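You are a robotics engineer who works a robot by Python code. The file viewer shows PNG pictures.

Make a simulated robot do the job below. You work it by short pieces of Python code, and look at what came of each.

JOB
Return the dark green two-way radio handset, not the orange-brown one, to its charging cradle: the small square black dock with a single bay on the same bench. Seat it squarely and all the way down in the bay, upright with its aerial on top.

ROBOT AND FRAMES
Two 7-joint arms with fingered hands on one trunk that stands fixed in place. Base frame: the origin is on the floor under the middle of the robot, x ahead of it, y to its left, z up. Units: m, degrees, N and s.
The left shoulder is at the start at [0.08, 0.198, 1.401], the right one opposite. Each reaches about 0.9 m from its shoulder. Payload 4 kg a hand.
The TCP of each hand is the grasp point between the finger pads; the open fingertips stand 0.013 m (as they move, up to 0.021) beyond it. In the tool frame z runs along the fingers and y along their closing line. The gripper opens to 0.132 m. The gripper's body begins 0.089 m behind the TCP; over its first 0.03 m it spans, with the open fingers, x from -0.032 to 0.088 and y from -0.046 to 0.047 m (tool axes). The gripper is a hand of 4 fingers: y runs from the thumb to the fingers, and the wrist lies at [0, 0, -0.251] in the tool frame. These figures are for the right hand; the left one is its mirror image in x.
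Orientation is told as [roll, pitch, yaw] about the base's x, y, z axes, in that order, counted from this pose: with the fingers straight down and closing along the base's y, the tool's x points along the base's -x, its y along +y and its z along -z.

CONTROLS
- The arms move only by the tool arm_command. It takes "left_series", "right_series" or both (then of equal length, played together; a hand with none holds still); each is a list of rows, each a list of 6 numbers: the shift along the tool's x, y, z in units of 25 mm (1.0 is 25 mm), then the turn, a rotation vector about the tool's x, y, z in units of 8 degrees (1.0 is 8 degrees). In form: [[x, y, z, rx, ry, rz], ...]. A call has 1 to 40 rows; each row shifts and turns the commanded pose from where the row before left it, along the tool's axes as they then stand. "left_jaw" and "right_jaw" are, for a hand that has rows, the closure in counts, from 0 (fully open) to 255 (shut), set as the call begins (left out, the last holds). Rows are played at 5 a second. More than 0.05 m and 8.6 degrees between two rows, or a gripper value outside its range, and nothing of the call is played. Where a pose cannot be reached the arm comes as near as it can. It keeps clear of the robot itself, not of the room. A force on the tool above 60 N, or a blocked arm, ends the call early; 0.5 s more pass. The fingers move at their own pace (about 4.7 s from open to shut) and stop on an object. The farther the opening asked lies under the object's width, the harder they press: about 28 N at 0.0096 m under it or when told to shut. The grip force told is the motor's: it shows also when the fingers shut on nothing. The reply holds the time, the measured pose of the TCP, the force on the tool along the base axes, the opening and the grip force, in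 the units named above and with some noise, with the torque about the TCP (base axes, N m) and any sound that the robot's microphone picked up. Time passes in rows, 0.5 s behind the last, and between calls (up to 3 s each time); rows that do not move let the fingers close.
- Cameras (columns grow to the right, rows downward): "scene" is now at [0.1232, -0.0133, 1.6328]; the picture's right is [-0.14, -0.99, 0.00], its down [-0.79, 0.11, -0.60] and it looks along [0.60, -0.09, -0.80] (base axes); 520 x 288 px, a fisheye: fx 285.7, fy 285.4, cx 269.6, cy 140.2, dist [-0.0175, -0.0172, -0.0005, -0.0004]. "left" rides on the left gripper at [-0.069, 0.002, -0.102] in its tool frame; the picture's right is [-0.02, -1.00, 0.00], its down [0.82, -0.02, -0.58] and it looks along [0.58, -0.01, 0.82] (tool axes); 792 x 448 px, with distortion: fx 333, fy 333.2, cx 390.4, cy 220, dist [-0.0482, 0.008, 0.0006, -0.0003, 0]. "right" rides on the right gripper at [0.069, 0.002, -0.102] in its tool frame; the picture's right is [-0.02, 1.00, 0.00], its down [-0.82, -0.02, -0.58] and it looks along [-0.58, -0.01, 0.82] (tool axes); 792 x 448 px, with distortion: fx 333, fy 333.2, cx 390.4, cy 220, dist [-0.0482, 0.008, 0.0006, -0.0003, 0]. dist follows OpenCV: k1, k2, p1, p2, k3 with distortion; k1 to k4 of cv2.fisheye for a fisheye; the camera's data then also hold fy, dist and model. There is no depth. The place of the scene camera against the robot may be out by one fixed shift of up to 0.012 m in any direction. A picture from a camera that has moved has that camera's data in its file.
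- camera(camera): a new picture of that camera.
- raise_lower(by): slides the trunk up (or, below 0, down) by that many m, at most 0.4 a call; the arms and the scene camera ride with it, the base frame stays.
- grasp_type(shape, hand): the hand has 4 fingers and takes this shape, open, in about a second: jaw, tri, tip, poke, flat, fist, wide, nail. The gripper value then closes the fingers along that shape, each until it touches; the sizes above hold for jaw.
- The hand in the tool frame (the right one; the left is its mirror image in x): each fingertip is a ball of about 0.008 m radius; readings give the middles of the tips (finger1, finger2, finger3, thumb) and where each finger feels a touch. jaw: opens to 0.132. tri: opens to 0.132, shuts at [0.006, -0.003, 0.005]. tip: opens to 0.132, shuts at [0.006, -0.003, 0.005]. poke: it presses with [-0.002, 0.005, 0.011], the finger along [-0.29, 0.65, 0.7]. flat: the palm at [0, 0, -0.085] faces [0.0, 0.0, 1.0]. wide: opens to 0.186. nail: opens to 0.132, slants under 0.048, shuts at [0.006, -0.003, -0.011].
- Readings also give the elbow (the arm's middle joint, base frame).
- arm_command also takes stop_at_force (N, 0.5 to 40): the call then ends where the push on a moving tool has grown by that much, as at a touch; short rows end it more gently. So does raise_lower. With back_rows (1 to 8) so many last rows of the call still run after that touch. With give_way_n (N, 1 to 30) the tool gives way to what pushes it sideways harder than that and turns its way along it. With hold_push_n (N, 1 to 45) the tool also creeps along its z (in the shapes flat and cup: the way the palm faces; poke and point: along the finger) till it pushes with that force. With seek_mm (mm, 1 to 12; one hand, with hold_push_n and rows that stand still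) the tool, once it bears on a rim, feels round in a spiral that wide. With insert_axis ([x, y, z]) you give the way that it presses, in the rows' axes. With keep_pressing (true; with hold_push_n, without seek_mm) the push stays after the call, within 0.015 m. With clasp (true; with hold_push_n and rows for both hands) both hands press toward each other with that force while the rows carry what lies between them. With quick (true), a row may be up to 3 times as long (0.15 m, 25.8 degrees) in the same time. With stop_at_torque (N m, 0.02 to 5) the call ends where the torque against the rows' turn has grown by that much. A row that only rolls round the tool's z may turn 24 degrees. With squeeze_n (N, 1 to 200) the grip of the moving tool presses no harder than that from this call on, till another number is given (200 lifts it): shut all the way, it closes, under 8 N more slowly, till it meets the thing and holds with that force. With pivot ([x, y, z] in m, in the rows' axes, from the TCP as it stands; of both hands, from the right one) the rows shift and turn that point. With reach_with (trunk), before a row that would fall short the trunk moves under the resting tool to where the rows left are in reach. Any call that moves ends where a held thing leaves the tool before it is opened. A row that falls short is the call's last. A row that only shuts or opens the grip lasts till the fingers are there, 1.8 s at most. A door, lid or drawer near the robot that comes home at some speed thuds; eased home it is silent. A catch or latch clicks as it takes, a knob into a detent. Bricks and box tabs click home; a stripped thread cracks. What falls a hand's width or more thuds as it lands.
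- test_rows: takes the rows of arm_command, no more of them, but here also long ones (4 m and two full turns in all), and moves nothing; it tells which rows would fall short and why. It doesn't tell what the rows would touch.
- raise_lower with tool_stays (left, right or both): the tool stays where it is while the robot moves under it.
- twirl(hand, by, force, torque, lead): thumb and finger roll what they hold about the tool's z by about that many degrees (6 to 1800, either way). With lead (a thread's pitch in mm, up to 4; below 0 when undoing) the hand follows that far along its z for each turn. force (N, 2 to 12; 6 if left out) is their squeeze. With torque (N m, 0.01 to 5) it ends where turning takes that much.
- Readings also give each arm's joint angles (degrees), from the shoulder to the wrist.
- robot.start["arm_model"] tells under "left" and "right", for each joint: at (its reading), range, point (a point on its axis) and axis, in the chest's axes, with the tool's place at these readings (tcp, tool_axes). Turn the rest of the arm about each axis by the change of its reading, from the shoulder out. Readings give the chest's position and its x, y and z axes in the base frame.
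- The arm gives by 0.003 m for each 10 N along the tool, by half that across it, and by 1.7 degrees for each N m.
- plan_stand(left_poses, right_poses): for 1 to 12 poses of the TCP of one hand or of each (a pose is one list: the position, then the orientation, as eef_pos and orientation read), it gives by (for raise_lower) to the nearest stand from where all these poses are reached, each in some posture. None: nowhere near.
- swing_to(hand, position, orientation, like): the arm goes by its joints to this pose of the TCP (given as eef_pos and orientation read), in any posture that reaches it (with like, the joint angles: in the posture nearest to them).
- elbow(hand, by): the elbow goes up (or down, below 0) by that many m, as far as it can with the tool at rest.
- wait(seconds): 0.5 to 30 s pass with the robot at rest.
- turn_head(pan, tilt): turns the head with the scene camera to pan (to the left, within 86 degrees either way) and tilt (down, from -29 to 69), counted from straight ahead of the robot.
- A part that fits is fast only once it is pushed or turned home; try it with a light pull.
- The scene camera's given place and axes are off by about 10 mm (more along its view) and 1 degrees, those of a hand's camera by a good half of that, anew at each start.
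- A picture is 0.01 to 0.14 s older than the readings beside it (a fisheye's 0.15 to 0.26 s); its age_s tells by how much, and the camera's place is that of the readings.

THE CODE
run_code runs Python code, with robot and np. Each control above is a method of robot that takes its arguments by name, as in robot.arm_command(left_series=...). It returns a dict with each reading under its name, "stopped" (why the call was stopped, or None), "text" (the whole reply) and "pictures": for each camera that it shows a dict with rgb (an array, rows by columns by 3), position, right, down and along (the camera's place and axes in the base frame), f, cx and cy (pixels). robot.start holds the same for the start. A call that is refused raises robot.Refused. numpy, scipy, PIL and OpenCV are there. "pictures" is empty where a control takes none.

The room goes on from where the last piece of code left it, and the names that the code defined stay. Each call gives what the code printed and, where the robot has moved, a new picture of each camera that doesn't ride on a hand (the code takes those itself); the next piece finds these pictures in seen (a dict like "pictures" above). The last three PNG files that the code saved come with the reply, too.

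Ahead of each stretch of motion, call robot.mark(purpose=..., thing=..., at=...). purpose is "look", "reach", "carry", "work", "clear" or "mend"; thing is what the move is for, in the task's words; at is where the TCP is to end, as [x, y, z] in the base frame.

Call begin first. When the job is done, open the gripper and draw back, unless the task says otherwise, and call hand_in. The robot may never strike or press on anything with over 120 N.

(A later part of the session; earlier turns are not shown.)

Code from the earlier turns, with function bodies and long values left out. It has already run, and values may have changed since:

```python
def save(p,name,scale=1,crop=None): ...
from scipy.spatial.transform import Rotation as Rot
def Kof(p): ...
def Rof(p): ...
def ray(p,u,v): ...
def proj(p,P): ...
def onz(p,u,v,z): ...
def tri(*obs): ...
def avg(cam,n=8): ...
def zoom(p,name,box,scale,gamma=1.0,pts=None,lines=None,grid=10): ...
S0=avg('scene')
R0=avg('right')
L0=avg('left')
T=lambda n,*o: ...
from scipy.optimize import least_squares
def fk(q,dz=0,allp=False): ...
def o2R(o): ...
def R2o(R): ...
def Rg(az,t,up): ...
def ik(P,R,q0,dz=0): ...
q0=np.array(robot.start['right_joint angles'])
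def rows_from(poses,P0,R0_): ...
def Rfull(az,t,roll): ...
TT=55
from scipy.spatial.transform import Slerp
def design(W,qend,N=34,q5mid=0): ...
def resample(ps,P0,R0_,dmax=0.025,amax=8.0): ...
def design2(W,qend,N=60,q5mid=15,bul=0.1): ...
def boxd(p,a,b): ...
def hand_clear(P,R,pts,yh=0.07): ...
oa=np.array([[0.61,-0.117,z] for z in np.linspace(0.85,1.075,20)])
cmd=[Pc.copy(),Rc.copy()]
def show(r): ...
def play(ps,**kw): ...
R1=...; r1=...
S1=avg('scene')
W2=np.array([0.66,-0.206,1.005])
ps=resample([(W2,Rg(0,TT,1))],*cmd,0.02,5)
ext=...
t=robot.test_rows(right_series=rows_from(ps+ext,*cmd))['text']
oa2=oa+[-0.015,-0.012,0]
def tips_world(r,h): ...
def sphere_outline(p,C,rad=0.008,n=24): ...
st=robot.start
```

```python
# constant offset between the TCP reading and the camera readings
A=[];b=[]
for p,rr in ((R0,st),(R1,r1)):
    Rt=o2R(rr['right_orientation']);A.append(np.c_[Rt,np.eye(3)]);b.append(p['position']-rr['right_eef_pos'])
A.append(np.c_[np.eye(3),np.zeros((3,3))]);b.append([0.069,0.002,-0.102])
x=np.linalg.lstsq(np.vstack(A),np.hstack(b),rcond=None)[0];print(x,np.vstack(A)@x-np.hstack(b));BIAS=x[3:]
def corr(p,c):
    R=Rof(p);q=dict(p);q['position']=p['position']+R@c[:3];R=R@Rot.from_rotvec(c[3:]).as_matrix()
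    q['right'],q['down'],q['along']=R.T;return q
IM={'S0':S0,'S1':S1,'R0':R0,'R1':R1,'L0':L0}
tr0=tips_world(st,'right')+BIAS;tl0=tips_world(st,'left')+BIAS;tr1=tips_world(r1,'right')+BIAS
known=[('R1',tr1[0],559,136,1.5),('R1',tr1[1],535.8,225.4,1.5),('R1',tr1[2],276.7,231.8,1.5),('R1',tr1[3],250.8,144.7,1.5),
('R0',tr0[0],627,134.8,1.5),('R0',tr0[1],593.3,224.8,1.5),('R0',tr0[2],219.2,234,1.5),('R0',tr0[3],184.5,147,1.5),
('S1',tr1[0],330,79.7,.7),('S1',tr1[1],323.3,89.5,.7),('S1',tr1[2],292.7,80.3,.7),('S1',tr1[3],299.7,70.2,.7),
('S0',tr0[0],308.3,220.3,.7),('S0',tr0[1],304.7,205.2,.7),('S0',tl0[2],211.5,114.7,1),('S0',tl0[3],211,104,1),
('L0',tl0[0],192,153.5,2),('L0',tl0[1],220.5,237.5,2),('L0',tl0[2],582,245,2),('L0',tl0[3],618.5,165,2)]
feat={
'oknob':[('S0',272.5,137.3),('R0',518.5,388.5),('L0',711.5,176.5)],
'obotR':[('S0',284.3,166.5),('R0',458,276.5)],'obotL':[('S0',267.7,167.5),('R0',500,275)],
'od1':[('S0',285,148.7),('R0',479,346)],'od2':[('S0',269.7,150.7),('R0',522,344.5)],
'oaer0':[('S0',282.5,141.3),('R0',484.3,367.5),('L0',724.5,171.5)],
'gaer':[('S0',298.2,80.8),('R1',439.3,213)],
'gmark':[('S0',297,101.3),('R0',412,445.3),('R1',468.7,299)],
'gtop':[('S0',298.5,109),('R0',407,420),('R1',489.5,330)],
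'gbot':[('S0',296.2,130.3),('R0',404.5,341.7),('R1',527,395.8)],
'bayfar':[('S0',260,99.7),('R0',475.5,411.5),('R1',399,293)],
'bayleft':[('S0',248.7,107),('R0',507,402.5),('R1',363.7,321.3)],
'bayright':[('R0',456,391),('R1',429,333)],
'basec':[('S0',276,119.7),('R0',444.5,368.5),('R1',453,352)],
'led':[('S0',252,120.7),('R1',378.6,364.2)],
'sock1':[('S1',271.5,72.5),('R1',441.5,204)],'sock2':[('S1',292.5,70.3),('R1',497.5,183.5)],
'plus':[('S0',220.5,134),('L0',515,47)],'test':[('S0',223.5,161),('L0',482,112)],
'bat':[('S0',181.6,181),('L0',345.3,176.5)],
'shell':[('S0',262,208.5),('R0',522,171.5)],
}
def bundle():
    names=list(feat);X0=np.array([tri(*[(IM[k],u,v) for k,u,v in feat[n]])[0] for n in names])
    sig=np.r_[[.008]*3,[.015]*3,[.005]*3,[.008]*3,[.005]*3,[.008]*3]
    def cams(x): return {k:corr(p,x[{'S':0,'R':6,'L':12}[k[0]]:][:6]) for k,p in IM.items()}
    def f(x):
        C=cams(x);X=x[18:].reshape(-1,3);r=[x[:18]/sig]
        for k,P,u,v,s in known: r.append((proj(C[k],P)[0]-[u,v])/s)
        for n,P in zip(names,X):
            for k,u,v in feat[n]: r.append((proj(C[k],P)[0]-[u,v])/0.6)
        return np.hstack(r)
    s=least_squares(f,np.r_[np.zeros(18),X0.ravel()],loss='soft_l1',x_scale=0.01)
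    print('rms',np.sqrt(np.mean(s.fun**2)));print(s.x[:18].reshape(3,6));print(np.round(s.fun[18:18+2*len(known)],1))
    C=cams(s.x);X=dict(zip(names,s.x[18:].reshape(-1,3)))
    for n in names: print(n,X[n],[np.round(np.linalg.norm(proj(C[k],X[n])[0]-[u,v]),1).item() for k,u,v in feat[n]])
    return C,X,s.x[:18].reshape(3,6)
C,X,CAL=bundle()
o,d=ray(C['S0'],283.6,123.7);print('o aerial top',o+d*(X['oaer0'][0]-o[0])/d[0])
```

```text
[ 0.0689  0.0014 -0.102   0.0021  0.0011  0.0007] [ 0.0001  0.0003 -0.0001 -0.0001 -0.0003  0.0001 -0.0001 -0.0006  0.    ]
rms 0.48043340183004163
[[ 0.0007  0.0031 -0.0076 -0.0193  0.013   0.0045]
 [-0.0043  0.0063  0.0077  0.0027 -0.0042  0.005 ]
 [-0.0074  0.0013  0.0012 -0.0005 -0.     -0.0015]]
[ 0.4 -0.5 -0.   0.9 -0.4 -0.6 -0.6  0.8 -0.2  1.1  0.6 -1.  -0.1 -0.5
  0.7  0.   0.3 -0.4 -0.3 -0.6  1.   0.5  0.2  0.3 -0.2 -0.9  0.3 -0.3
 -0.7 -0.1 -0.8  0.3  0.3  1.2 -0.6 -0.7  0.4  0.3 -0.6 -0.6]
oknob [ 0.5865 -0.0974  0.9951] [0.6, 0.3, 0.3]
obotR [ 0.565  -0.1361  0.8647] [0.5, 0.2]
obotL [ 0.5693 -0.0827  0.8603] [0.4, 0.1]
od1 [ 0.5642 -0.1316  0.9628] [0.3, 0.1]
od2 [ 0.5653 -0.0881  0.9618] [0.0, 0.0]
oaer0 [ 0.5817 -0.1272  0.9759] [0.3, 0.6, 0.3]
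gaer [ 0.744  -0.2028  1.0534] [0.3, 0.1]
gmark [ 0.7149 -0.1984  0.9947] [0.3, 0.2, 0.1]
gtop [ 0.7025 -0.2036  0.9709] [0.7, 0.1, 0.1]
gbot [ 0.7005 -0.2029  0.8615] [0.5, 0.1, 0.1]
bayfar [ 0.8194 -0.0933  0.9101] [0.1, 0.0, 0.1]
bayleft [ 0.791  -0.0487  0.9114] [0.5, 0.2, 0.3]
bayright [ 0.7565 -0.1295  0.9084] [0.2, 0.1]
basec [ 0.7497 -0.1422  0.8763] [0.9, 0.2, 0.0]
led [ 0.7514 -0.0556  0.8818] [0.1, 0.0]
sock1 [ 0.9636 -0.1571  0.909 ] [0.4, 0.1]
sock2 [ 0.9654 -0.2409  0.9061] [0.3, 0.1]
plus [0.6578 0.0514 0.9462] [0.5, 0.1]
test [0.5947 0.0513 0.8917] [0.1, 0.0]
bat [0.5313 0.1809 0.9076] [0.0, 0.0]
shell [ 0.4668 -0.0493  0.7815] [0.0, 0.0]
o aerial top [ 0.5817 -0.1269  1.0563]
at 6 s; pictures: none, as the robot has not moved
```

```python
TT=50
c=np.array([onz(C['R1'],u,v,0.972) for u,v in ((459.5,282),(497,270.5),(511,325),(466.5,336))]);print(c,c.mean(0),[np.round(np.degrees(np.arctan2(*(c[i]-c[j])[1::-1])),1) for i,j in ((0,3),(1,2),(0,1),(3,2))])
G=np.array([0.727-0.004,-0.2032,0.9435])-BIAS
def bez(pts,s):
    pts=[np.array(p,float) for p in pts]
    while len(pts)>1: pts=[a+(b-a)*s for a,b in zip(pts[:-1],pts[1:])]
    return pts[0]
sl=Slerp([0,1],Rot.from_matrix([cmd[1],Rg(0,TT,1)]))
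ps=[(bez([cmd[0],[0.672,-0.212,1.06],G+[-0.055,0,0.05],G],s),sl(min(1,s/0.62)).as_matrix()) for s in np.arange(1,61)/60]
ps=resample(ps,*cmd,0.014,4.5)
ext=[(np.array(p),Rg(a,TT,1)) for p,a in (([0.722,-0.204,1.01],0),([0.769,-0.092,1.01],30),([0.769,-0.092,0.95],30))]
print(len(ps),robot.test_rows(right_series=rows_from(ps+ext,*cmd))['text'])
oa=np.array([[0.582,-0.127,z] for z in np.linspace(0.86,1.056,20)])-BIAS
print(np.round([hand_clear(P,R,oa,0.062) for P,R in ps+ext],3))
gr=np.array([[0.727+x,-0.203+y,z] for x in np.linspace(-.027,.027,7) for y in (-.017,0,.017) for z in np.linspace(.86,.973,14)]+[[0.744,-0.203,z] for z in np.linspace(.97,1.054,10)]+[[0.714,-.203,.995]])-BIAS
def hc2(P,R):
    q=(gr-P)@R;q[:,1]=abs(q[:,1])
    return min(boxd(q,[-.03,.04,-.04],[.03,.062,.013]).min(),boxd(q,[-.03,.022,-.089],[.03,.062,-.04]).min(),boxd(q,[-.035,-.047,-.14],[.09,.047,-.085]).min())
print(np.round([hc2(P,R) for P,R in ps],3))
q=np.array(r1['right_joint angles'])
for P,R in ps+ext: q,e=ik(P,R,q);print('   ',np.round(P,3),np.round(q))
pp=np.array(fk(np.array(r1['right_joint angles']),allp=True))
zoom(S1,'a.png',(260,50,440,288),5,0.8,pts=proj(C['S1'],pp))
pp=np.array(fk(q0,allp=True))
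zoom(S0,'b.png',(260,50,440,288),5,0.8,pts=proj(C['S0'],pp))
```

```text
[[ 0.7531 -0.1867  0.972 ]
 [ 0.7533 -0.2193  0.972 ]
 [ 0.7015 -0.2194  0.972 ]
 [ 0.7014 -0.1866  0.972 ]] [ 0.7273 -0.203   0.972 ] [np.float64(-0.1), np.float64(0.2), np.float64(90.4), np.float64(90.2)]
16 every row is in reach
right fingertips at the last pose, as now bent (base frame): [[0.807, -0.127, 0.962], [0.787, -0.139, 0.934], [0.736, -0.051, 0.934], [0.756, -0.039, 0.962]]
[0.064 0.055 0.046 0.038 0.031 0.026 0.022 0.02  0.02  0.02  0.021 0.024
 0.027 0.027 0.026 0.026 0.027 0.035 0.013]
[0.083 0.082 0.078 0.072 0.066 0.058 0.051 0.046 0.041 0.033 0.026 0.022
 0.022 0.022 0.018 0.006]
    [ 0.658 -0.217  1.115] [  7. -44.  90.  41.  84. -14.  36.]
    [ 0.661 -0.216  1.103] [  7. -45.  95.  35.  74. -15.  44.]
    [ 0.663 -0.215  1.091] [  7. -43.  95.  34.  58. -17.  59.]
    [ 0.665 -0.214  1.08 ] [  6. -42.  95.  33.  45. -20.  70.]
    [ 0.666 -0.212  1.068] [  6. -40.  95.  32.  37. -23.  78.]
    [ 0.668 -0.211  1.056] [  5. -38.  95.  30.  30. -27.  84.]
    [ 0.67  -0.21   1.045] [  4. -35.  95.  28.  25. -30.  89.]
    [ 0.673 -0.209  1.033] [  4. -32.  95.  25.  20. -34.  92.]
    [ 0.675 -0.208  1.022] [  3. -29.  94.  22.  17. -38.  95.]
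    [ 0.679 -0.207  1.011] [  2. -25.  92.  19.  14. -41.  98.]
    [ 0.683 -0.207  0.999] [  1. -21.  90.  18.  13. -42.  99.]
    [ 0.688 -0.206  0.986] [  1. -19.  87.  17.  12. -40.  98.]
    [ 0.695 -0.205  0.974] [  1. -16.  83.  16.  11. -38.  98.]
    [ 0.702 -0.205  0.963] [  1. -12.  79.  14.  11. -37.  98.]
    [ 0.711 -0.204  0.952] [  1.  -8.  75.  13.  10. -35.  97.]
    [ 0.721 -0.204  0.943] [  1.  -4.  71.  12.  10. -33.  97.]
    [ 0.722 -0.204  1.01 ] [  1.  -8.  82.  13.  12. -43. 100.]
    [ 0.769 -0.092  1.01 ] [ -1.  17.  56.  14.  45. -53.  61.]
    [ 0.769 -0.092  0.95 ] [ -1.  22.  43.  14.  48. -45.  52.]
at 6 s; pictures: scene, a.png, b.png
```

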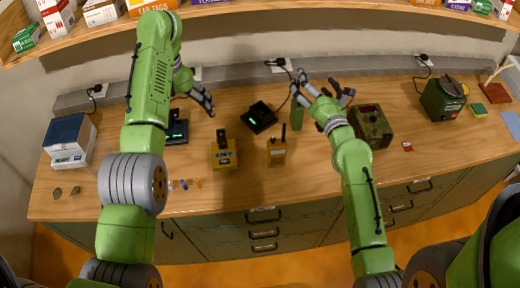

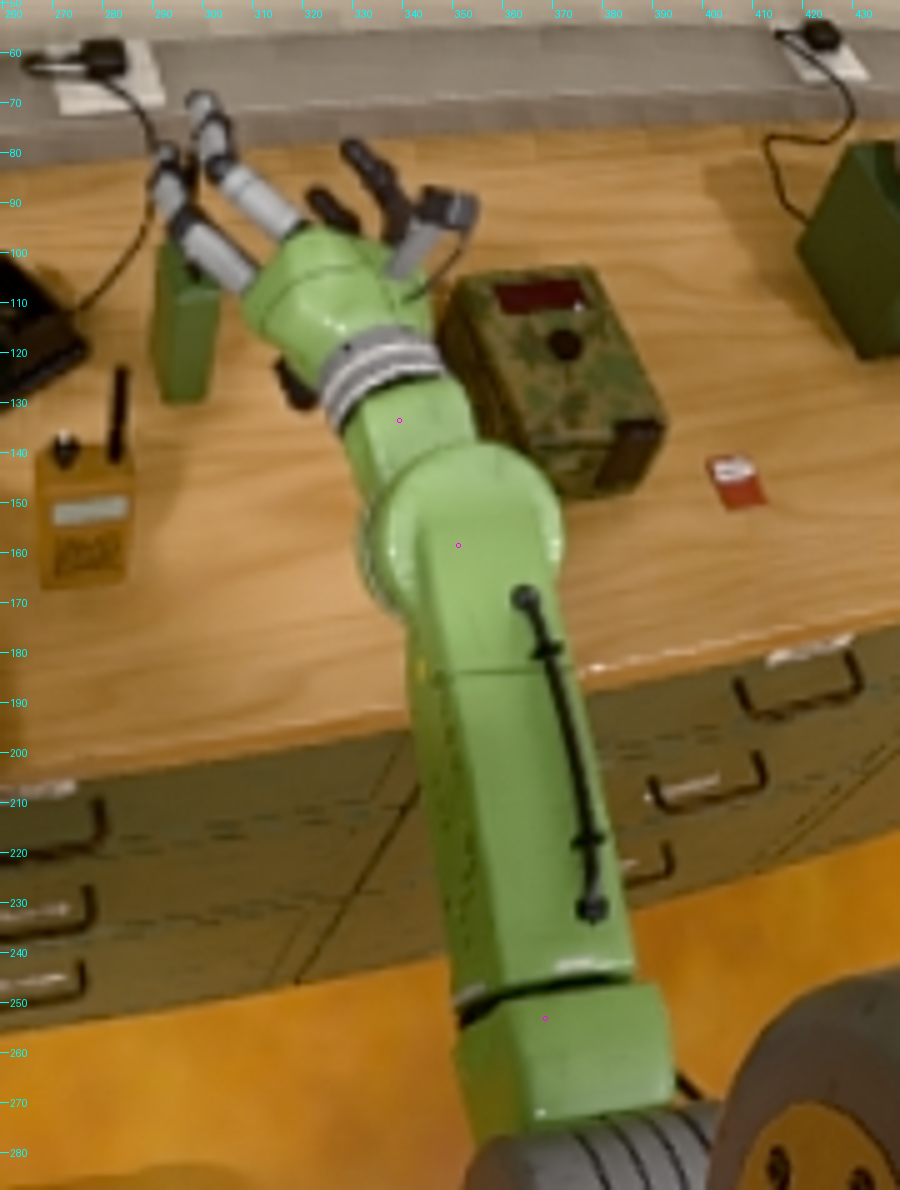

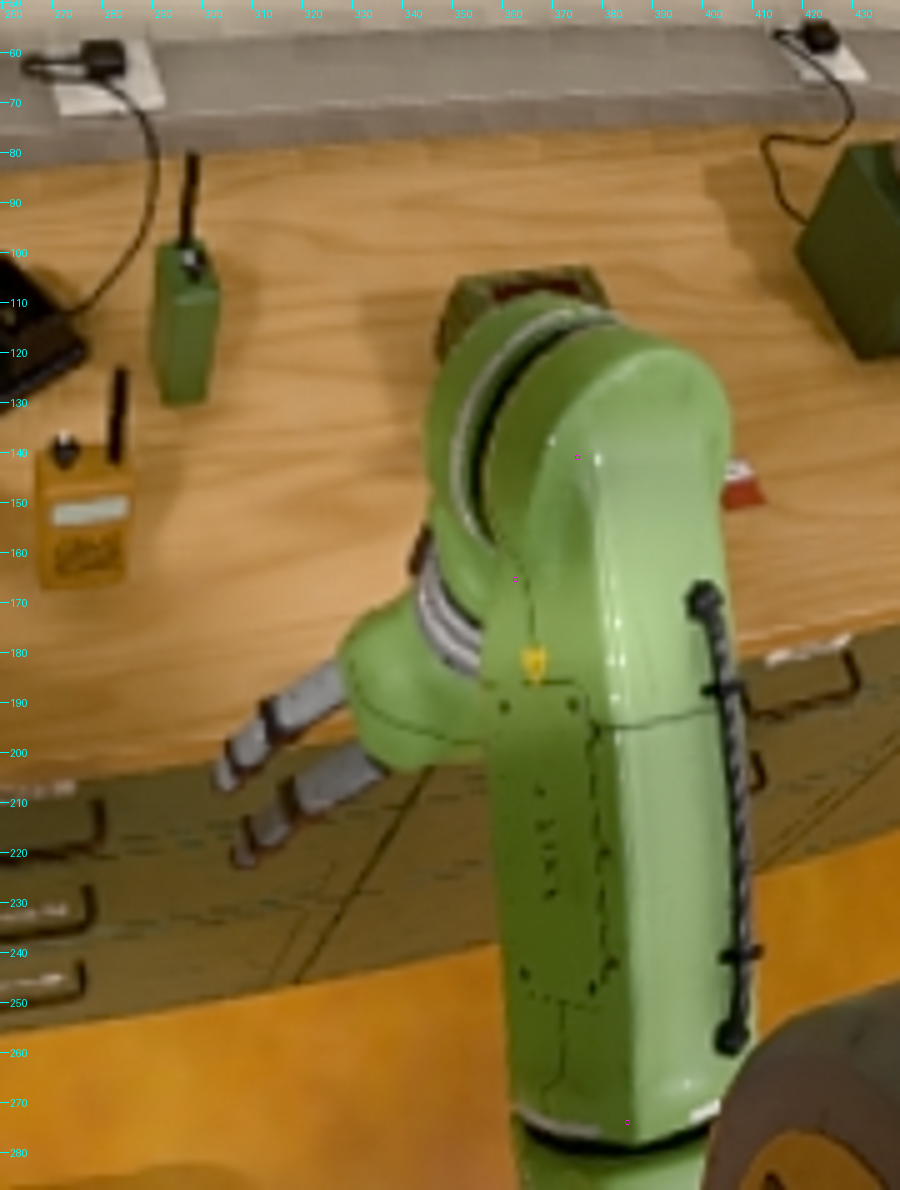

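```python
robot.mark(purpose='reach',thing='dark green two-way radio handset',at=G.tolist())
r2=play(ps);show(r2)
R2=avg('right');save(R2,'r2.png',1.8)
def boxlines(c,yaw,hx,hy,z0,z1,R=None):
    Rz=Rot.from_euler('z',yaw,degrees=True).as_matrix() if R is None else R
    V={(i,j,k):np.array(c)+Rz@[i*hx,j*hy,(z0,z1)[k]] for i in(-1,1) for j in(-1,1) for k in(0,1)}
    return [(V[a],V[b]) for a in V for b in V if a<b and sum(x!=y for x,y in zip(a,b))==1]
c2=corr(R2,CAL[1])
L=boxlines([0.7273,-0.203,0],0,.026,.0165,.86,.973)+boxlines([0.774,-0.089,0],30,.0365,.0265,.878,.91)
zoom(R2,'a.png',(0,0,792,448),2,0.6,lines=[proj(c2,l) for l in L],grid=50)
```

```text
stopped None
clock 10.4
right_eef_pos [0.7219, -0.2039, 0.9439]
right_orientation [0.2, 50.0, -179.8]
right_wrist_force [-0.1, -0.1, -0.1]
right_torque [0.0, -0.04, 0.04]
right_gripper_width 0.0831
right_gripper_force 0.0
right_joint angles [0.8, -5.5, 73.1, 11.2, 9.6, -33.2, 96.9]
left_eef_pos [0.6224, 0.1312, 1.1029]
chest position [0.0045, -0.0001, 1.4002]
at 10 s; pictures: scene, r2.png, a.png
```

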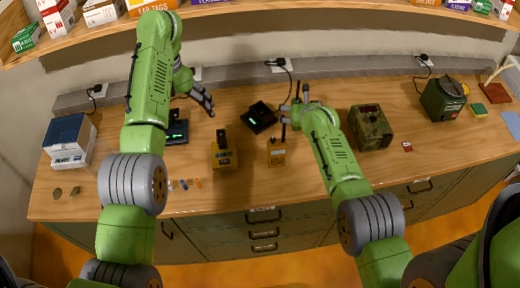

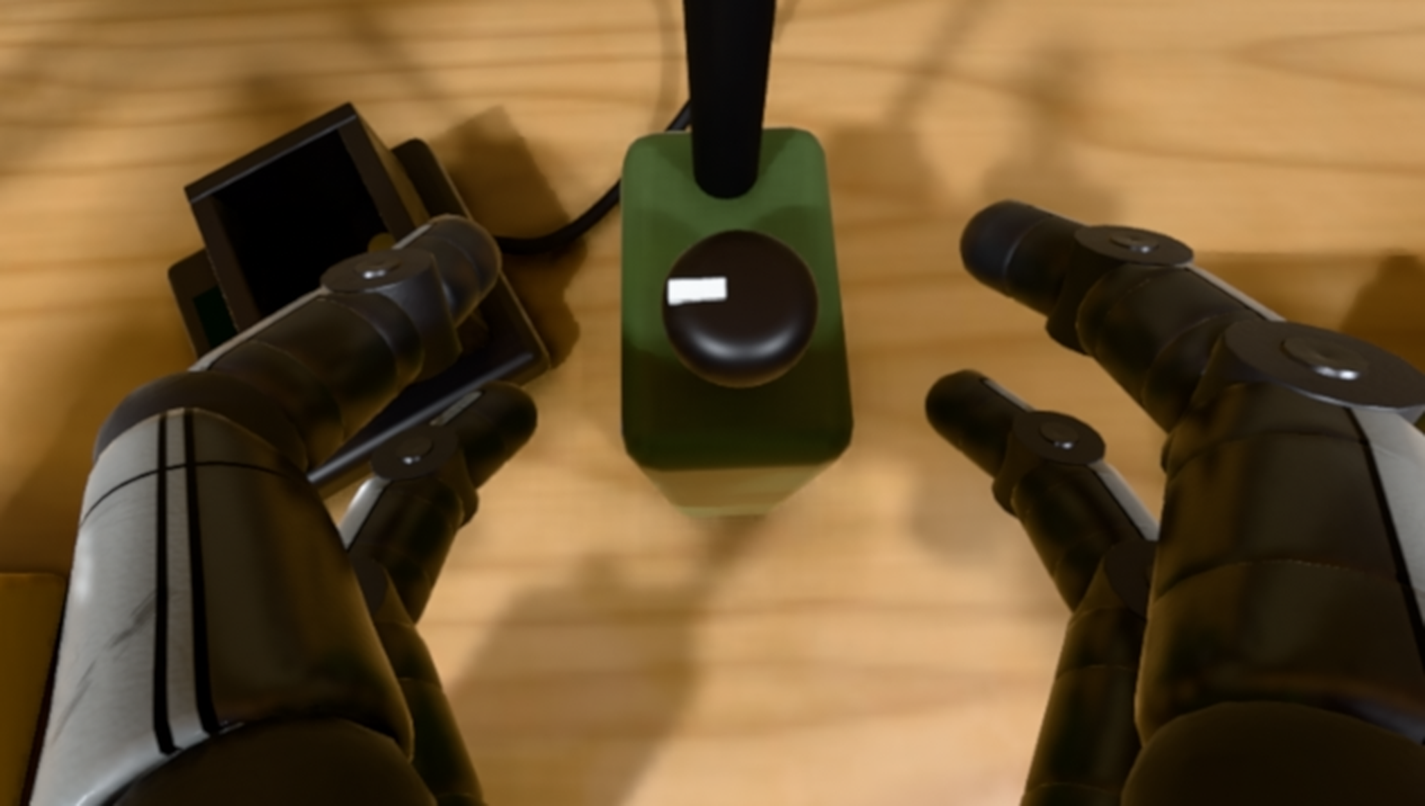

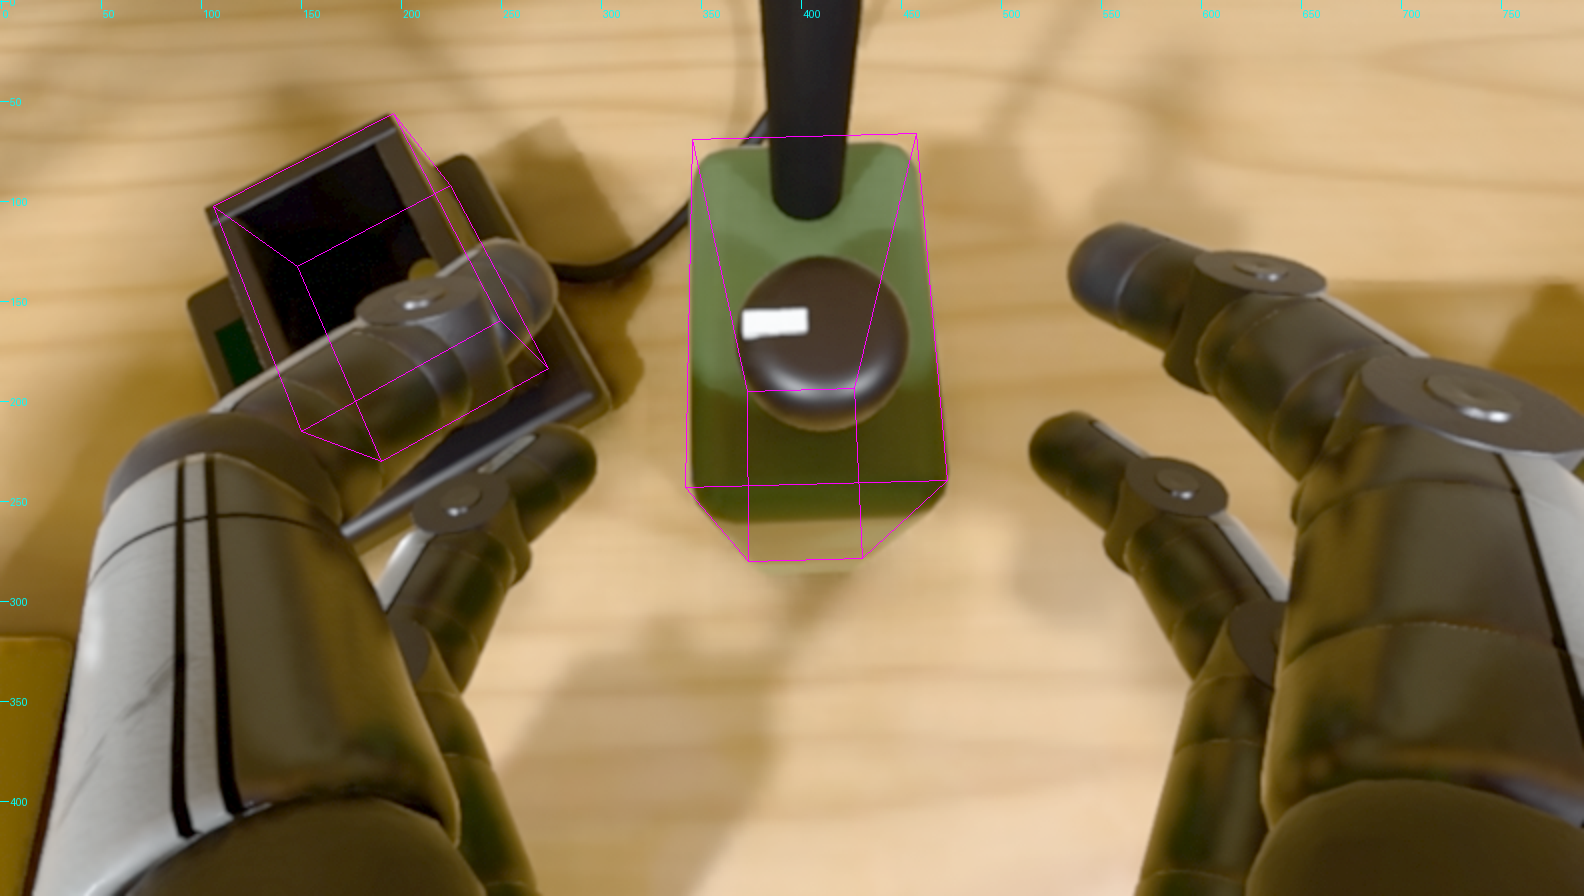

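```python
r3=play([tuple(cmd)]*2,right_jaw=255);print(r3['text'])
R3=avg('right');c3=corr(R3,CAL[1])
zoom(R3,'a.png',(0,0,792,448),2,0.6,grid=50)
zoom(R3,'b.png',(80,40,320,300),5,0.45,grid=10)
```

```text
clock: 13.9
left_eef_pos: [0.6222, 0.131, 1.103]
left_orientation: [0.0, 0.1, 0.0]
left_wrist_force: [-0.6, -0.2, -0.2]
left_mean force: [-0.05, -0.08, 0.12]
left_torque: [0.0, 0.03, 0.04]
left_gripper_width: 0.1318
left_gripper_force: 0.1
left_shape: jaw
left_fingertips: [[-0.0177, 0.0741, 0.0048], [0.0176, 0.0745, 0.0053], [0.0183, -0.0742, 0.0048], [-0.0186, -0.0734, 0.0049]]
left_joint angles: [-7.0, 27.5, 55.2, 31.2, 117.6, 150.7, -145.5]
left_elbow: [0.3263, 0.1686, 1.2648]
right_eef_pos: [0.7196, -0.2036, 0.9454]
right_orientation: [0.1, 50.0, -179.8]
right_wrist_force: [-0.7, 0.0, -2.1]
right_mean force: [-0.05, 0.21, 0.02]
right_torque: [-0.01, -0.01, -0.02]
right_gripper_width: 0.03
right_gripper_force: 27.6
right_shape: jaw
right_fingertips: [[0.0179, 0.0217, 0.0056], [-0.0181, 0.0221, 0.0043], [-0.0186, -0.0205, 0.0051], [0.0177, -0.0215, 0.0045]]
right_touch: [[0.0182, 0.0169, 0.005], [-0.0176, 0.0173, 0.0043], [-0.0179, -0.0171, 0.0055], [0.0172, -0.0172, 0.0038]]
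right_joint angles: [0.7, -6.2, 73.8, 11.5, 9.5, -33.5, 97.1]
right_elbow: [0.2322, -0.1993, 1.2034]
right joints allow a turn about the tool's z of: [70.0, -270.0]
trunk travel left (down, up): [-0.809, 0.031]
chest position: [0.0043, -0.0003, 1.4002]
chest axes: [[1.0, 0.0, -0.0033], [0.0, 1.0, 0.0003], [0.0033, -0.0003, 1.0]]
head pan, tilt: [-8.1, 52.7]
stops so far: 1
at 14 s; pictures: scene, a.png, b.png
```

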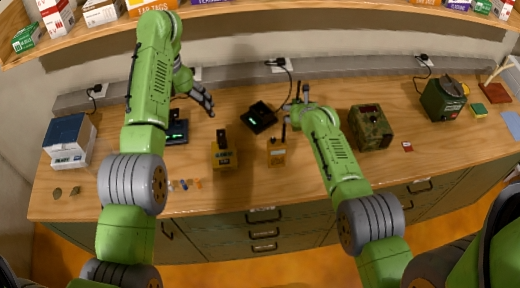

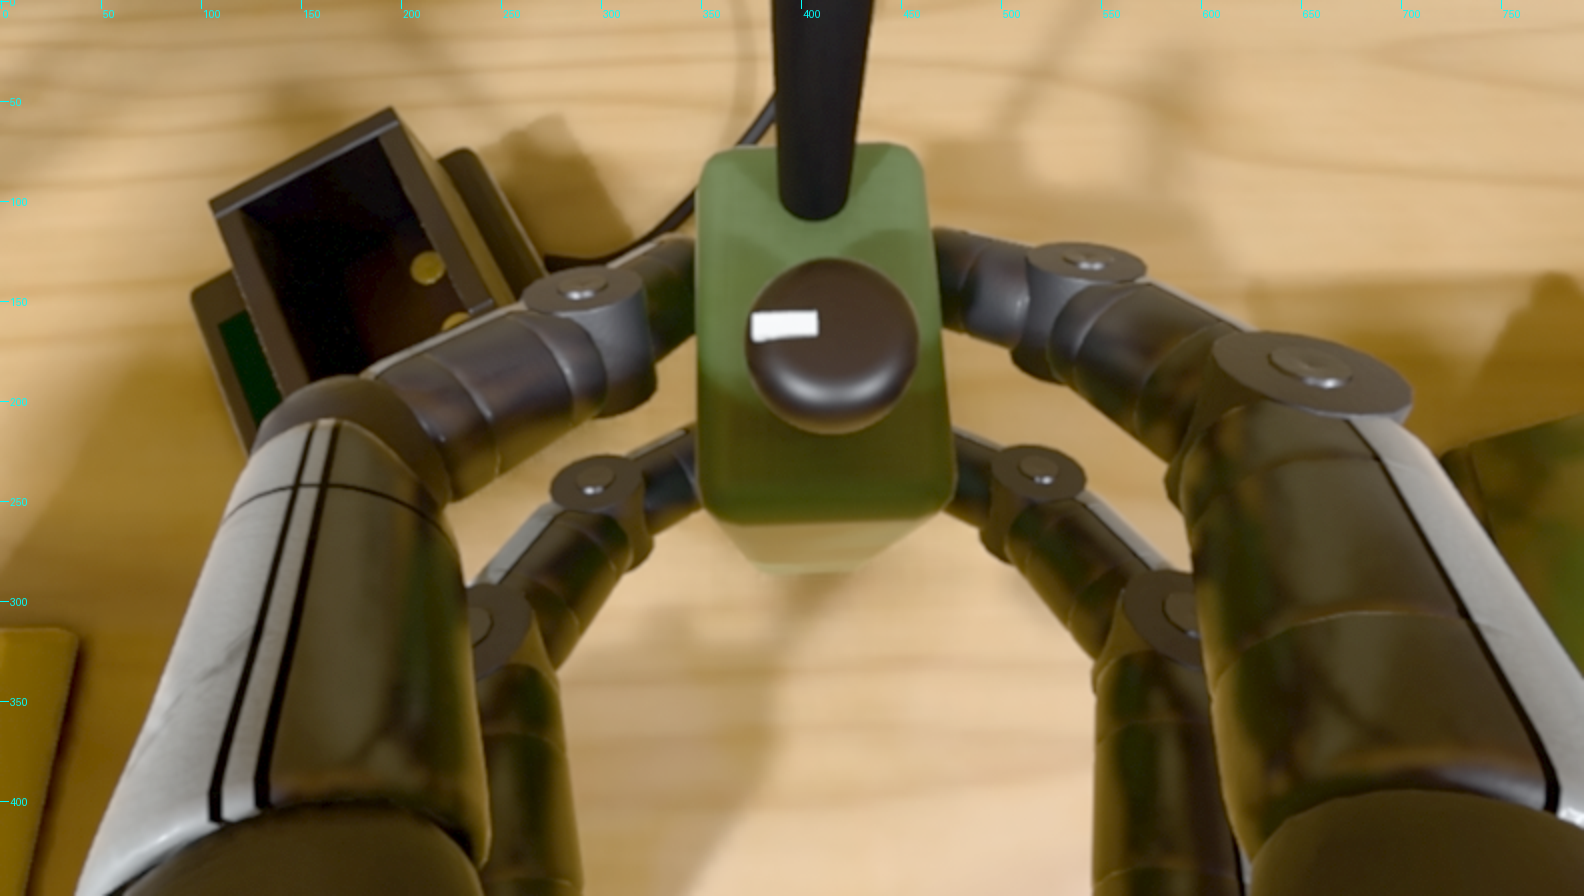

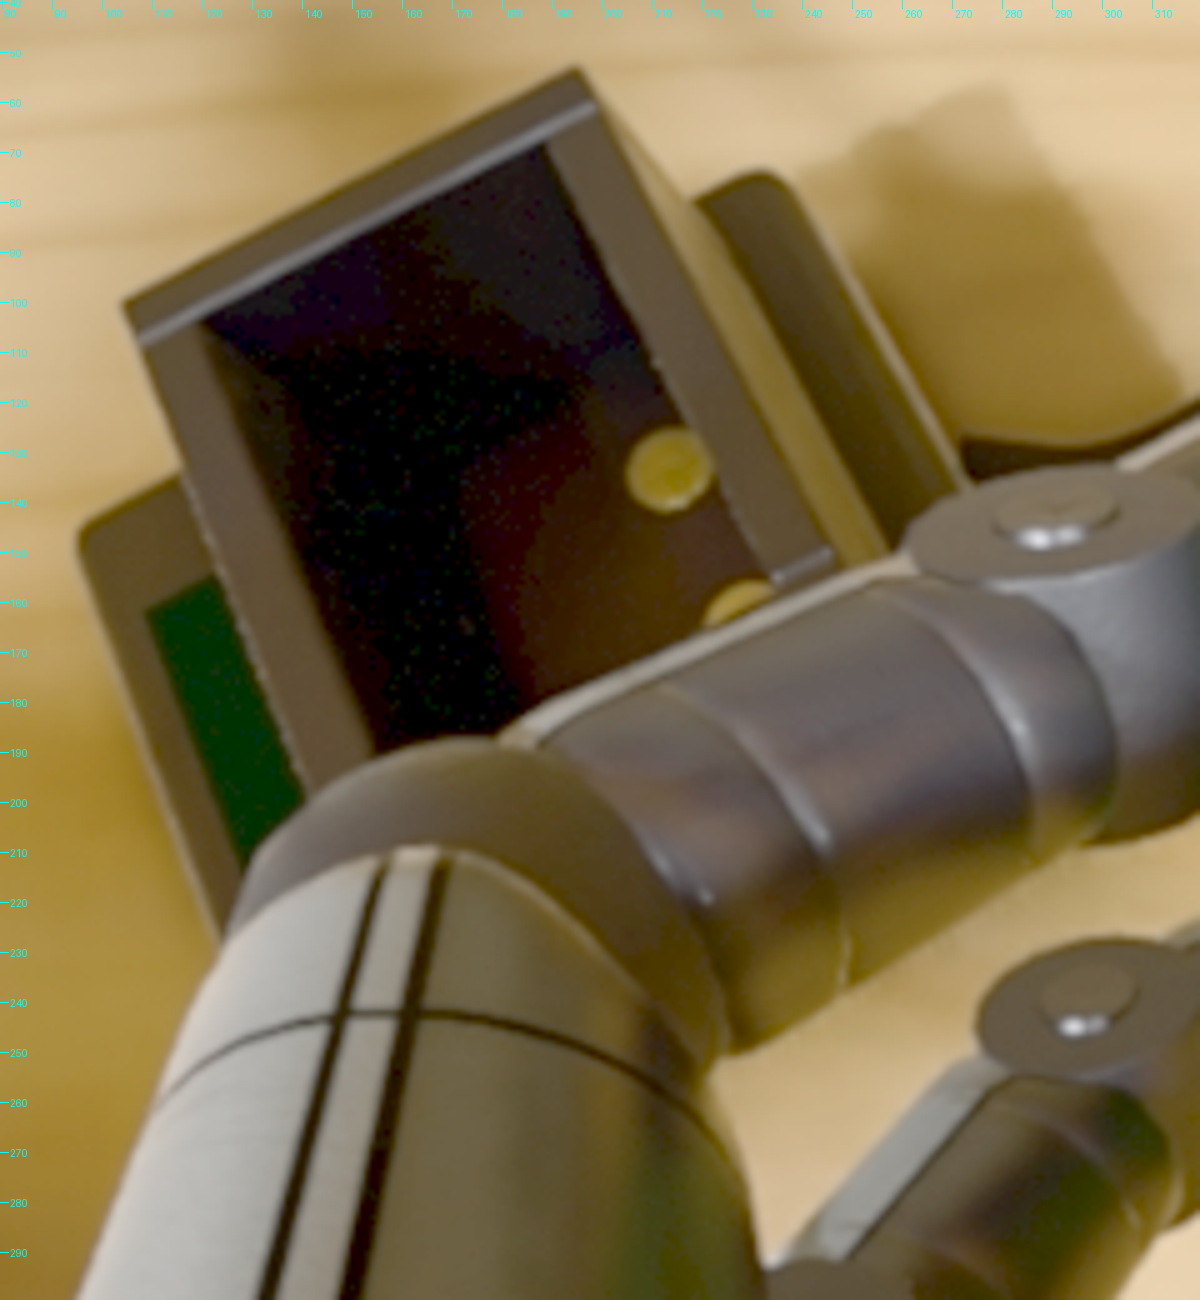

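```python
for p,rr in ((R0,st),(R1,r1),(R2,r2),(R3,r3)):
    Rt=o2R(rr['right_orientation']);print(p['position']-Rt@[0.0689,0.0014,-0.102]-rr['right_eef_pos'])
IM['R2']=R2;IM['R3']=R3
feat['bayfar']+=[('R3',195.3,52.3)];feat['bayleft']+=[('R3',103.5,100)]
feat['basec']+=[('R2',294,197.5)]
feat['gmark']+=[('R2',386.3,160.7)]
feat['pin1']=[('R1',408.5,329.7),('R3',213.3,133.3)]
feat['infar']=[('R1',397,301),('R3',188,68)]
feat['inleft']=[('R1',370.7,322.3),('R3',118.7,103.5)]
feat['pad']=[('R1',361.3,353),('R3',108.5,161.5)]
feat['nearch']=[('R1',425.7,329.5),('R3',245.7,149.8)]
C,X,CAL=bundle()
zr=X['bayfar'][2]/2+X['bayleft'][2]/2
c=np.array([onz(C['R1'],u,v,zr) for u,v in ((363.7,321.3),(399,293),(429,333),(387.5,368))]);print(c,c.mean(0))
def ang(a,b): return round(float(np.degrees(np.arctan2(*(a-b)[1::-1]))),2)
f=lambda u,v:onz(C['R3'],u,v,zr)
print(ang(f(103.5,100),f(195.3,52.3))-90,ang(f(103.5,100),f(140,196)),ang(f(188,68),f(233,154.5)),ang(f(195.3,52.3),f(245.7,149.8)))
print('pin2',onz(C['R3'],229.3,164,X['pin1'][2]))
zoom(R3,'a.png',(330,55,500,305),5,0.7)
zoom(R2,'b.png',(330,55,500,305),5,0.7)
```

```text
[0.0021 0.0008 0.0007]
[0.0022 0.0014 0.0006]
[0.001  0.0003 0.002 ]
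[ 0.0021 -0.0007  0.0003]
rms 0.5550594928845549
[[ 0.0003  0.0028 -0.0074 -0.0197  0.0136  0.0046]
 [-0.0044  0.0062  0.0076  0.0018 -0.0043  0.0048]
 [-0.0075  0.0013  0.0012 -0.0006  0.0007 -0.0011]]
[ 0.5 -0.5  0.   0.9 -0.2 -0.6 -0.4  0.7 -0.2  1.1  0.6 -1.   0.1 -0.5
  0.9 -0.   0.2 -0.4 -0.4 -0.6  0.9  0.5  0.2  0.3 -0.2 -0.8  0.3 -0.2
 -0.8 -0.  -0.8  0.3  0.3  1.2 -0.6 -0.6  0.4  0.2 -0.6 -0.6]
oknob [ 0.5865 -0.0975  0.9954] [0.6, 0.3, 0.3]
obotR [ 0.5648 -0.1363  0.8653] [0.5, 0.2]
obotL [ 0.5691 -0.0829  0.8609] [0.3, 0.1]
od1 [ 0.564  -0.1317  0.9632] [0.3, 0.1]
od2 [ 0.5651 -0.0883  0.9622] [0.0, 0.0]
oaer0 [ 0.5818 -0.1272  0.9762] [0.2, 0.6, 0.3]
gaer [ 0.7435 -0.2028  1.0537] [0.3, 0.1]
gmark [ 0.7127 -0.1986  0.9961] [0.5, 0.2, 1.0, 0.1]
gtop [ 0.7019 -0.2037  0.9716] [0.7, 0.1, 0.1]
gbot [ 0.6998 -0.203   0.8624] [0.4, 0.1, 0.1]
bayfar [ 0.8195 -0.0935  0.9102] [0.0, 0.3, 0.5, 0.2]
bayleft [ 0.7907 -0.0488  0.9121] [0.6, 0.2, 0.2, 0.2]
bayright [ 0.7556 -0.1298  0.9094] [0.3, 0.2]
basec [ 0.7467 -0.1429  0.8789] [1.1, 0.1, 1.1, 0.3]
led [ 0.7508 -0.0558  0.8823] [0.1, 0.0]
sock1 [ 0.9621 -0.1572  0.9097] [0.3, 0.1]
sock2 [ 0.9636 -0.2408  0.9071] [0.4, 0.1]
plus [0.6578 0.0512 0.9462] [0.5, 0.1]
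test [0.5947 0.0511 0.8918] [0.0, 0.0]
bat [0.5314 0.1807 0.9076] [0.0, 0.0]
shell [ 0.4669 -0.0495  0.7818] [0.1, 0.0]
pin1 [ 0.787  -0.0918  0.88  ] [0.3, 0.1]
infar [ 0.8113 -0.0894  0.9079] [1.0, 0.3]
inleft [ 0.7874 -0.0587  0.9128] [1.2, 0.3]
pad [ 0.7702 -0.0299  0.8821] [0.1, 0.0]
nearch [ 0.7596 -0.1281  0.91  ] [1.2, 0.3]
[[ 0.7912 -0.0481  0.9112]
 [ 0.8179 -0.0939  0.9112]
 [ 0.7543 -0.1308  0.9112]
 [ 0.7266 -0.085   0.9112]] [ 0.7725 -0.0895  0.9112]
30.230000000000004 29.74 30.74 30.0
pin2 [ 0.7664 -0.1042  0.88  ]
at 14 s; pictures: a.png, b.png
```

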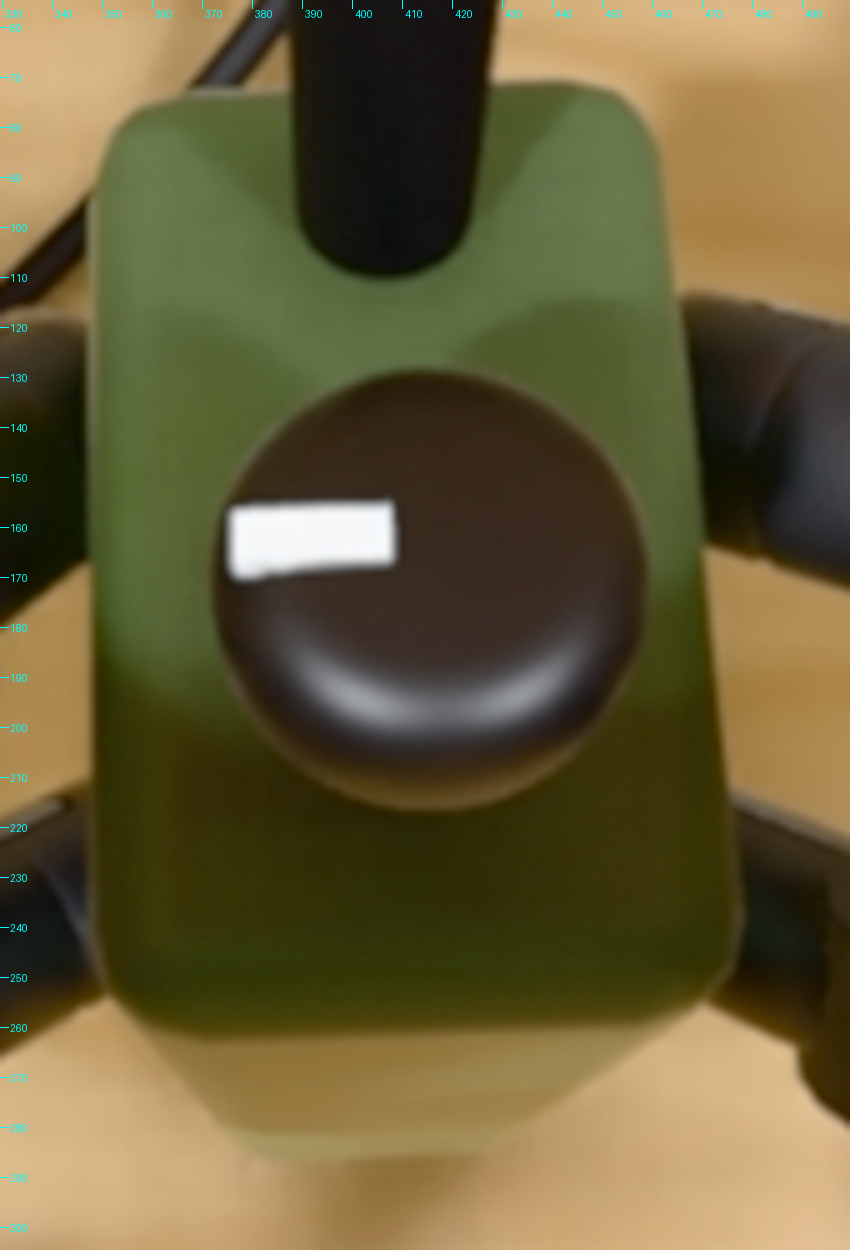

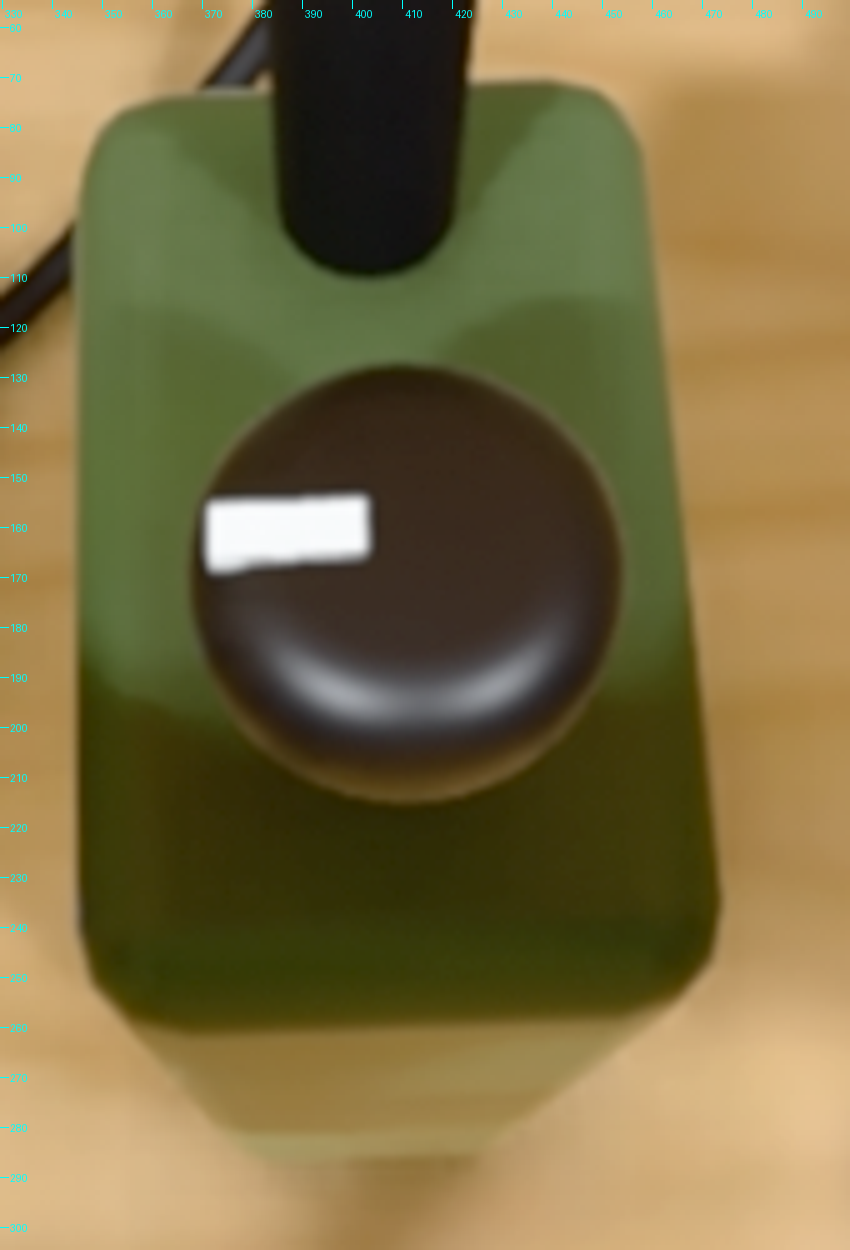

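```python
c3=C['R3']
Rt3=Rof(R3)@(o2R(st['right_orientation']).T@Rof(R0)).T
P3=R3['position']-Rt3@[0.0689,0.0014,-0.102];print(P3,R2o(Rt3))
for z in (0.967,0.970):
    print(z,[onz(c3,u,v,z)[:2] for u,v in ((346.8,100),(347.3,230),(462.5,100),(477.5,230),(410,72),(412,261))])
print('bottom',[onz(c3,u,v,0.866)[:2] for u,v in ((403,286.5),(376.5,283),(430.5,282))])
c2=C['R2']
print([onz(c2,u,v,0.968)[:2] for u,v in ((345,100),(344.7,230),(458.5,100),(473.3,230),(408,72),(410,259.5))],onz(c2,403,286.5,0.865))
```

```text
[ 0.7216 -0.204   0.9456] [  -0.1295   49.932  -179.9677]
0.967 [array([ 0.7455, -0.1867]), array([ 0.7047, -0.1875]), array([ 0.7443, -0.2219]), array([ 0.7038, -0.2229]), array([ 0.755 , -0.2064]), array([ 0.6958, -0.2048])]
0.97 [array([ 0.7434, -0.1872]), array([ 0.704, -0.188]), array([ 0.7423, -0.2212]), array([ 0.7031, -0.2221]), array([ 0.7526, -0.2062]), array([ 0.6954, -0.2047])]
bottom [array([ 0.6954, -0.2037]), array([ 0.6976, -0.1889]), array([ 0.6975, -0.2192])]
[array([ 0.7463, -0.1856]), array([ 0.7058, -0.1862]), array([ 0.7452, -0.2199]), array([ 0.705 , -0.2208]), array([ 0.7557, -0.205 ]), array([ 0.6975, -0.2036])] [ 0.6969 -0.2031  0.865 ]
at 14 s; pictures: none, as the robot has not moved
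```

```python
BAY=np.array([0.7727,-0.0895]);AZ=29.7
Rz=lambda a:Rot.from_euler('z',a,degrees=True).as_matrix()
off=P3-cmd[0];print(off)
H=np.r_[BAY,1.003]-Rz(AZ)@[0.003,-0.0002,0]-off
sm=lambda s:(lambda x:x*x*(3-2*x))(np.clip(s,0,1))
ps=[(bez([cmd[0],cmd[0]+[0,0,0.095],H+[-0.002,-0.008,0.04],H],s),Rg(AZ*sm((s-0.08)/0.85),TT,1)) for s in np.arange(1,61)/60]
ps=resample(ps,*cmd,0.014,4)
bot=(np.array([[0.7245+x,-0.2045+y,0.8635] for x in np.linspace(-.029,.029,9) for y in(-.017,0,.017)])-P3)@Rt3
def dockclear(P,R):
    q=((P+off+bot@R.T)-np.r_[BAY,0])@Rz(30.2)
    return min(boxd(q,[-.037,-.027,.86],[.037,.027,.912]).min(),boxd(q,[-.05,-.036,.86],[.05,.066,.882]).min())
d1=np.array([dockclear(P,R) for P,R in ps]);d2=np.array([hand_clear(P,R,oa,0.055) for P,R in ps]);print(np.round(d1,3),np.round(d2,3))
t=robot.test_rows(right_series=rows_from(ps,*cmd))['text'];print(t)
if d1.min()>0.007 and d2.min()>0.02 and t.startswith('every'):
    robot.mark(purpose='carry',thing='dark green two-way radio handset',at=H.tolist())
    r4=play(ps);show(r4)
    R4=avg('right');c4=corr(R4,CAL[1]);S4=avg('scene')
    L=boxlines([*BAY,0],30.2,.037,.0265,.88,.911)
    zoom(R4,'a.png',(0,0,792,448),2,0.6,lines=[proj(c4,l) for l in L],grid=50)
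    zoom(R4,'b.png',(320,220,490,350),8,0.5)
    zoom(S4,'c.png',(220,50,380,190),7,0.7)
```

```text
[0.0007 0.0003 0.0028]
[0.041 0.04  0.04  0.042 0.036 0.031 0.029 0.03  0.033 0.033 0.032 0.028
 0.02  0.009] [0.025 0.023 0.021 0.019 0.017 0.018 0.022 0.026 0.03  0.033 0.036 0.037
 0.035 0.028]
every row is in reach
right fingertips at the last pose, as now bent (base frame): [[0.792, -0.102, 1.012], [0.772, -0.113, 0.984], [0.751, -0.076, 0.984], [0.77, -0.064, 1.013]]
at 14 s; pictures: scene
```

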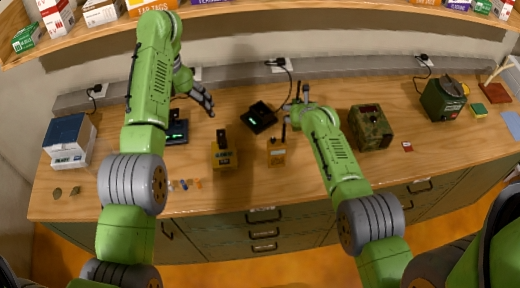

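```python
ps=[(bez([cmd[0],cmd[0]+[0,0,0.10],H+[-0.002,-0.012,0.04],H],s),Rg(AZ*np.sin(np.pi/2*min(1,s/0.95))**1.3,TT,1)) for s in np.arange(1,61)/60]
ps=resample(ps,*cmd,0.014,4)
d1=np.array([dockclear(P,R) for P,R in ps]);d2=np.array([hand_clear(P,R,oa,0.055) for P,R in ps]);print(np.round(d1,3),np.round(d2,3))
t=robot.test_rows(right_series=rows_from(ps,*cmd))['text'];print(t)
if d1.min()>0.007 and d2.min()>0.02 and t.startswith('every'):
    robot.mark(purpose='carry',thing='dark green two-way radio handset',at=H.tolist())
    r4=play(ps);show(r4)
    R4=avg('right');c4=corr(R4,CAL[1]);S4=avg('scene')
    L=boxlines([*BAY,0],30.2,.037,.0265,.88,.911)
    zoom(R4,'a.png',(0,0,792,448),2,0.6,lines=[proj(c4,l) for l in L],grid=50)
    zoom(R4,'b.png',(320,220,490,350),8,0.5)
    zoom(S4,'c.png',(220,50,380,190),7,0.7)
```

```text
[0.041 0.039 0.039 0.041 0.034 0.031 0.03  0.032 0.034 0.035 0.032 0.028
 0.02  0.009] [0.028 0.03  0.032 0.033 0.033 0.033 0.033 0.035 0.036 0.038 0.038 0.038
 0.035 0.028]
every row is in reach
right fingertips at the last pose, as now bent (base frame): [[0.793, -0.102, 1.012], [0.772, -0.113, 0.984], [0.751, -0.076, 0.984], [0.77, -0.064, 1.013]]
stopped None
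clock 17.2
right_eef_pos [0.7697, -0.0924, 1.0011]
right_orientation [0.2, 50.0, -150.3]
right_wrist_force [-0.8, -0.3, -1.7]
right_torque [0.0, 0.02, 0.06]
right_gripper_width 0.03
right_gripper_force 28.0
right_joint angles [-1.3, 15.5, 58.3, 12.0, 44.8, -50.9, 60.4]
left_eef_pos [0.6225, 0.1313, 1.1028]
chest position [0.0052, -0.0013, 1.3986]
at 17 s; pictures: scene, a.png, b.png, c.png
```

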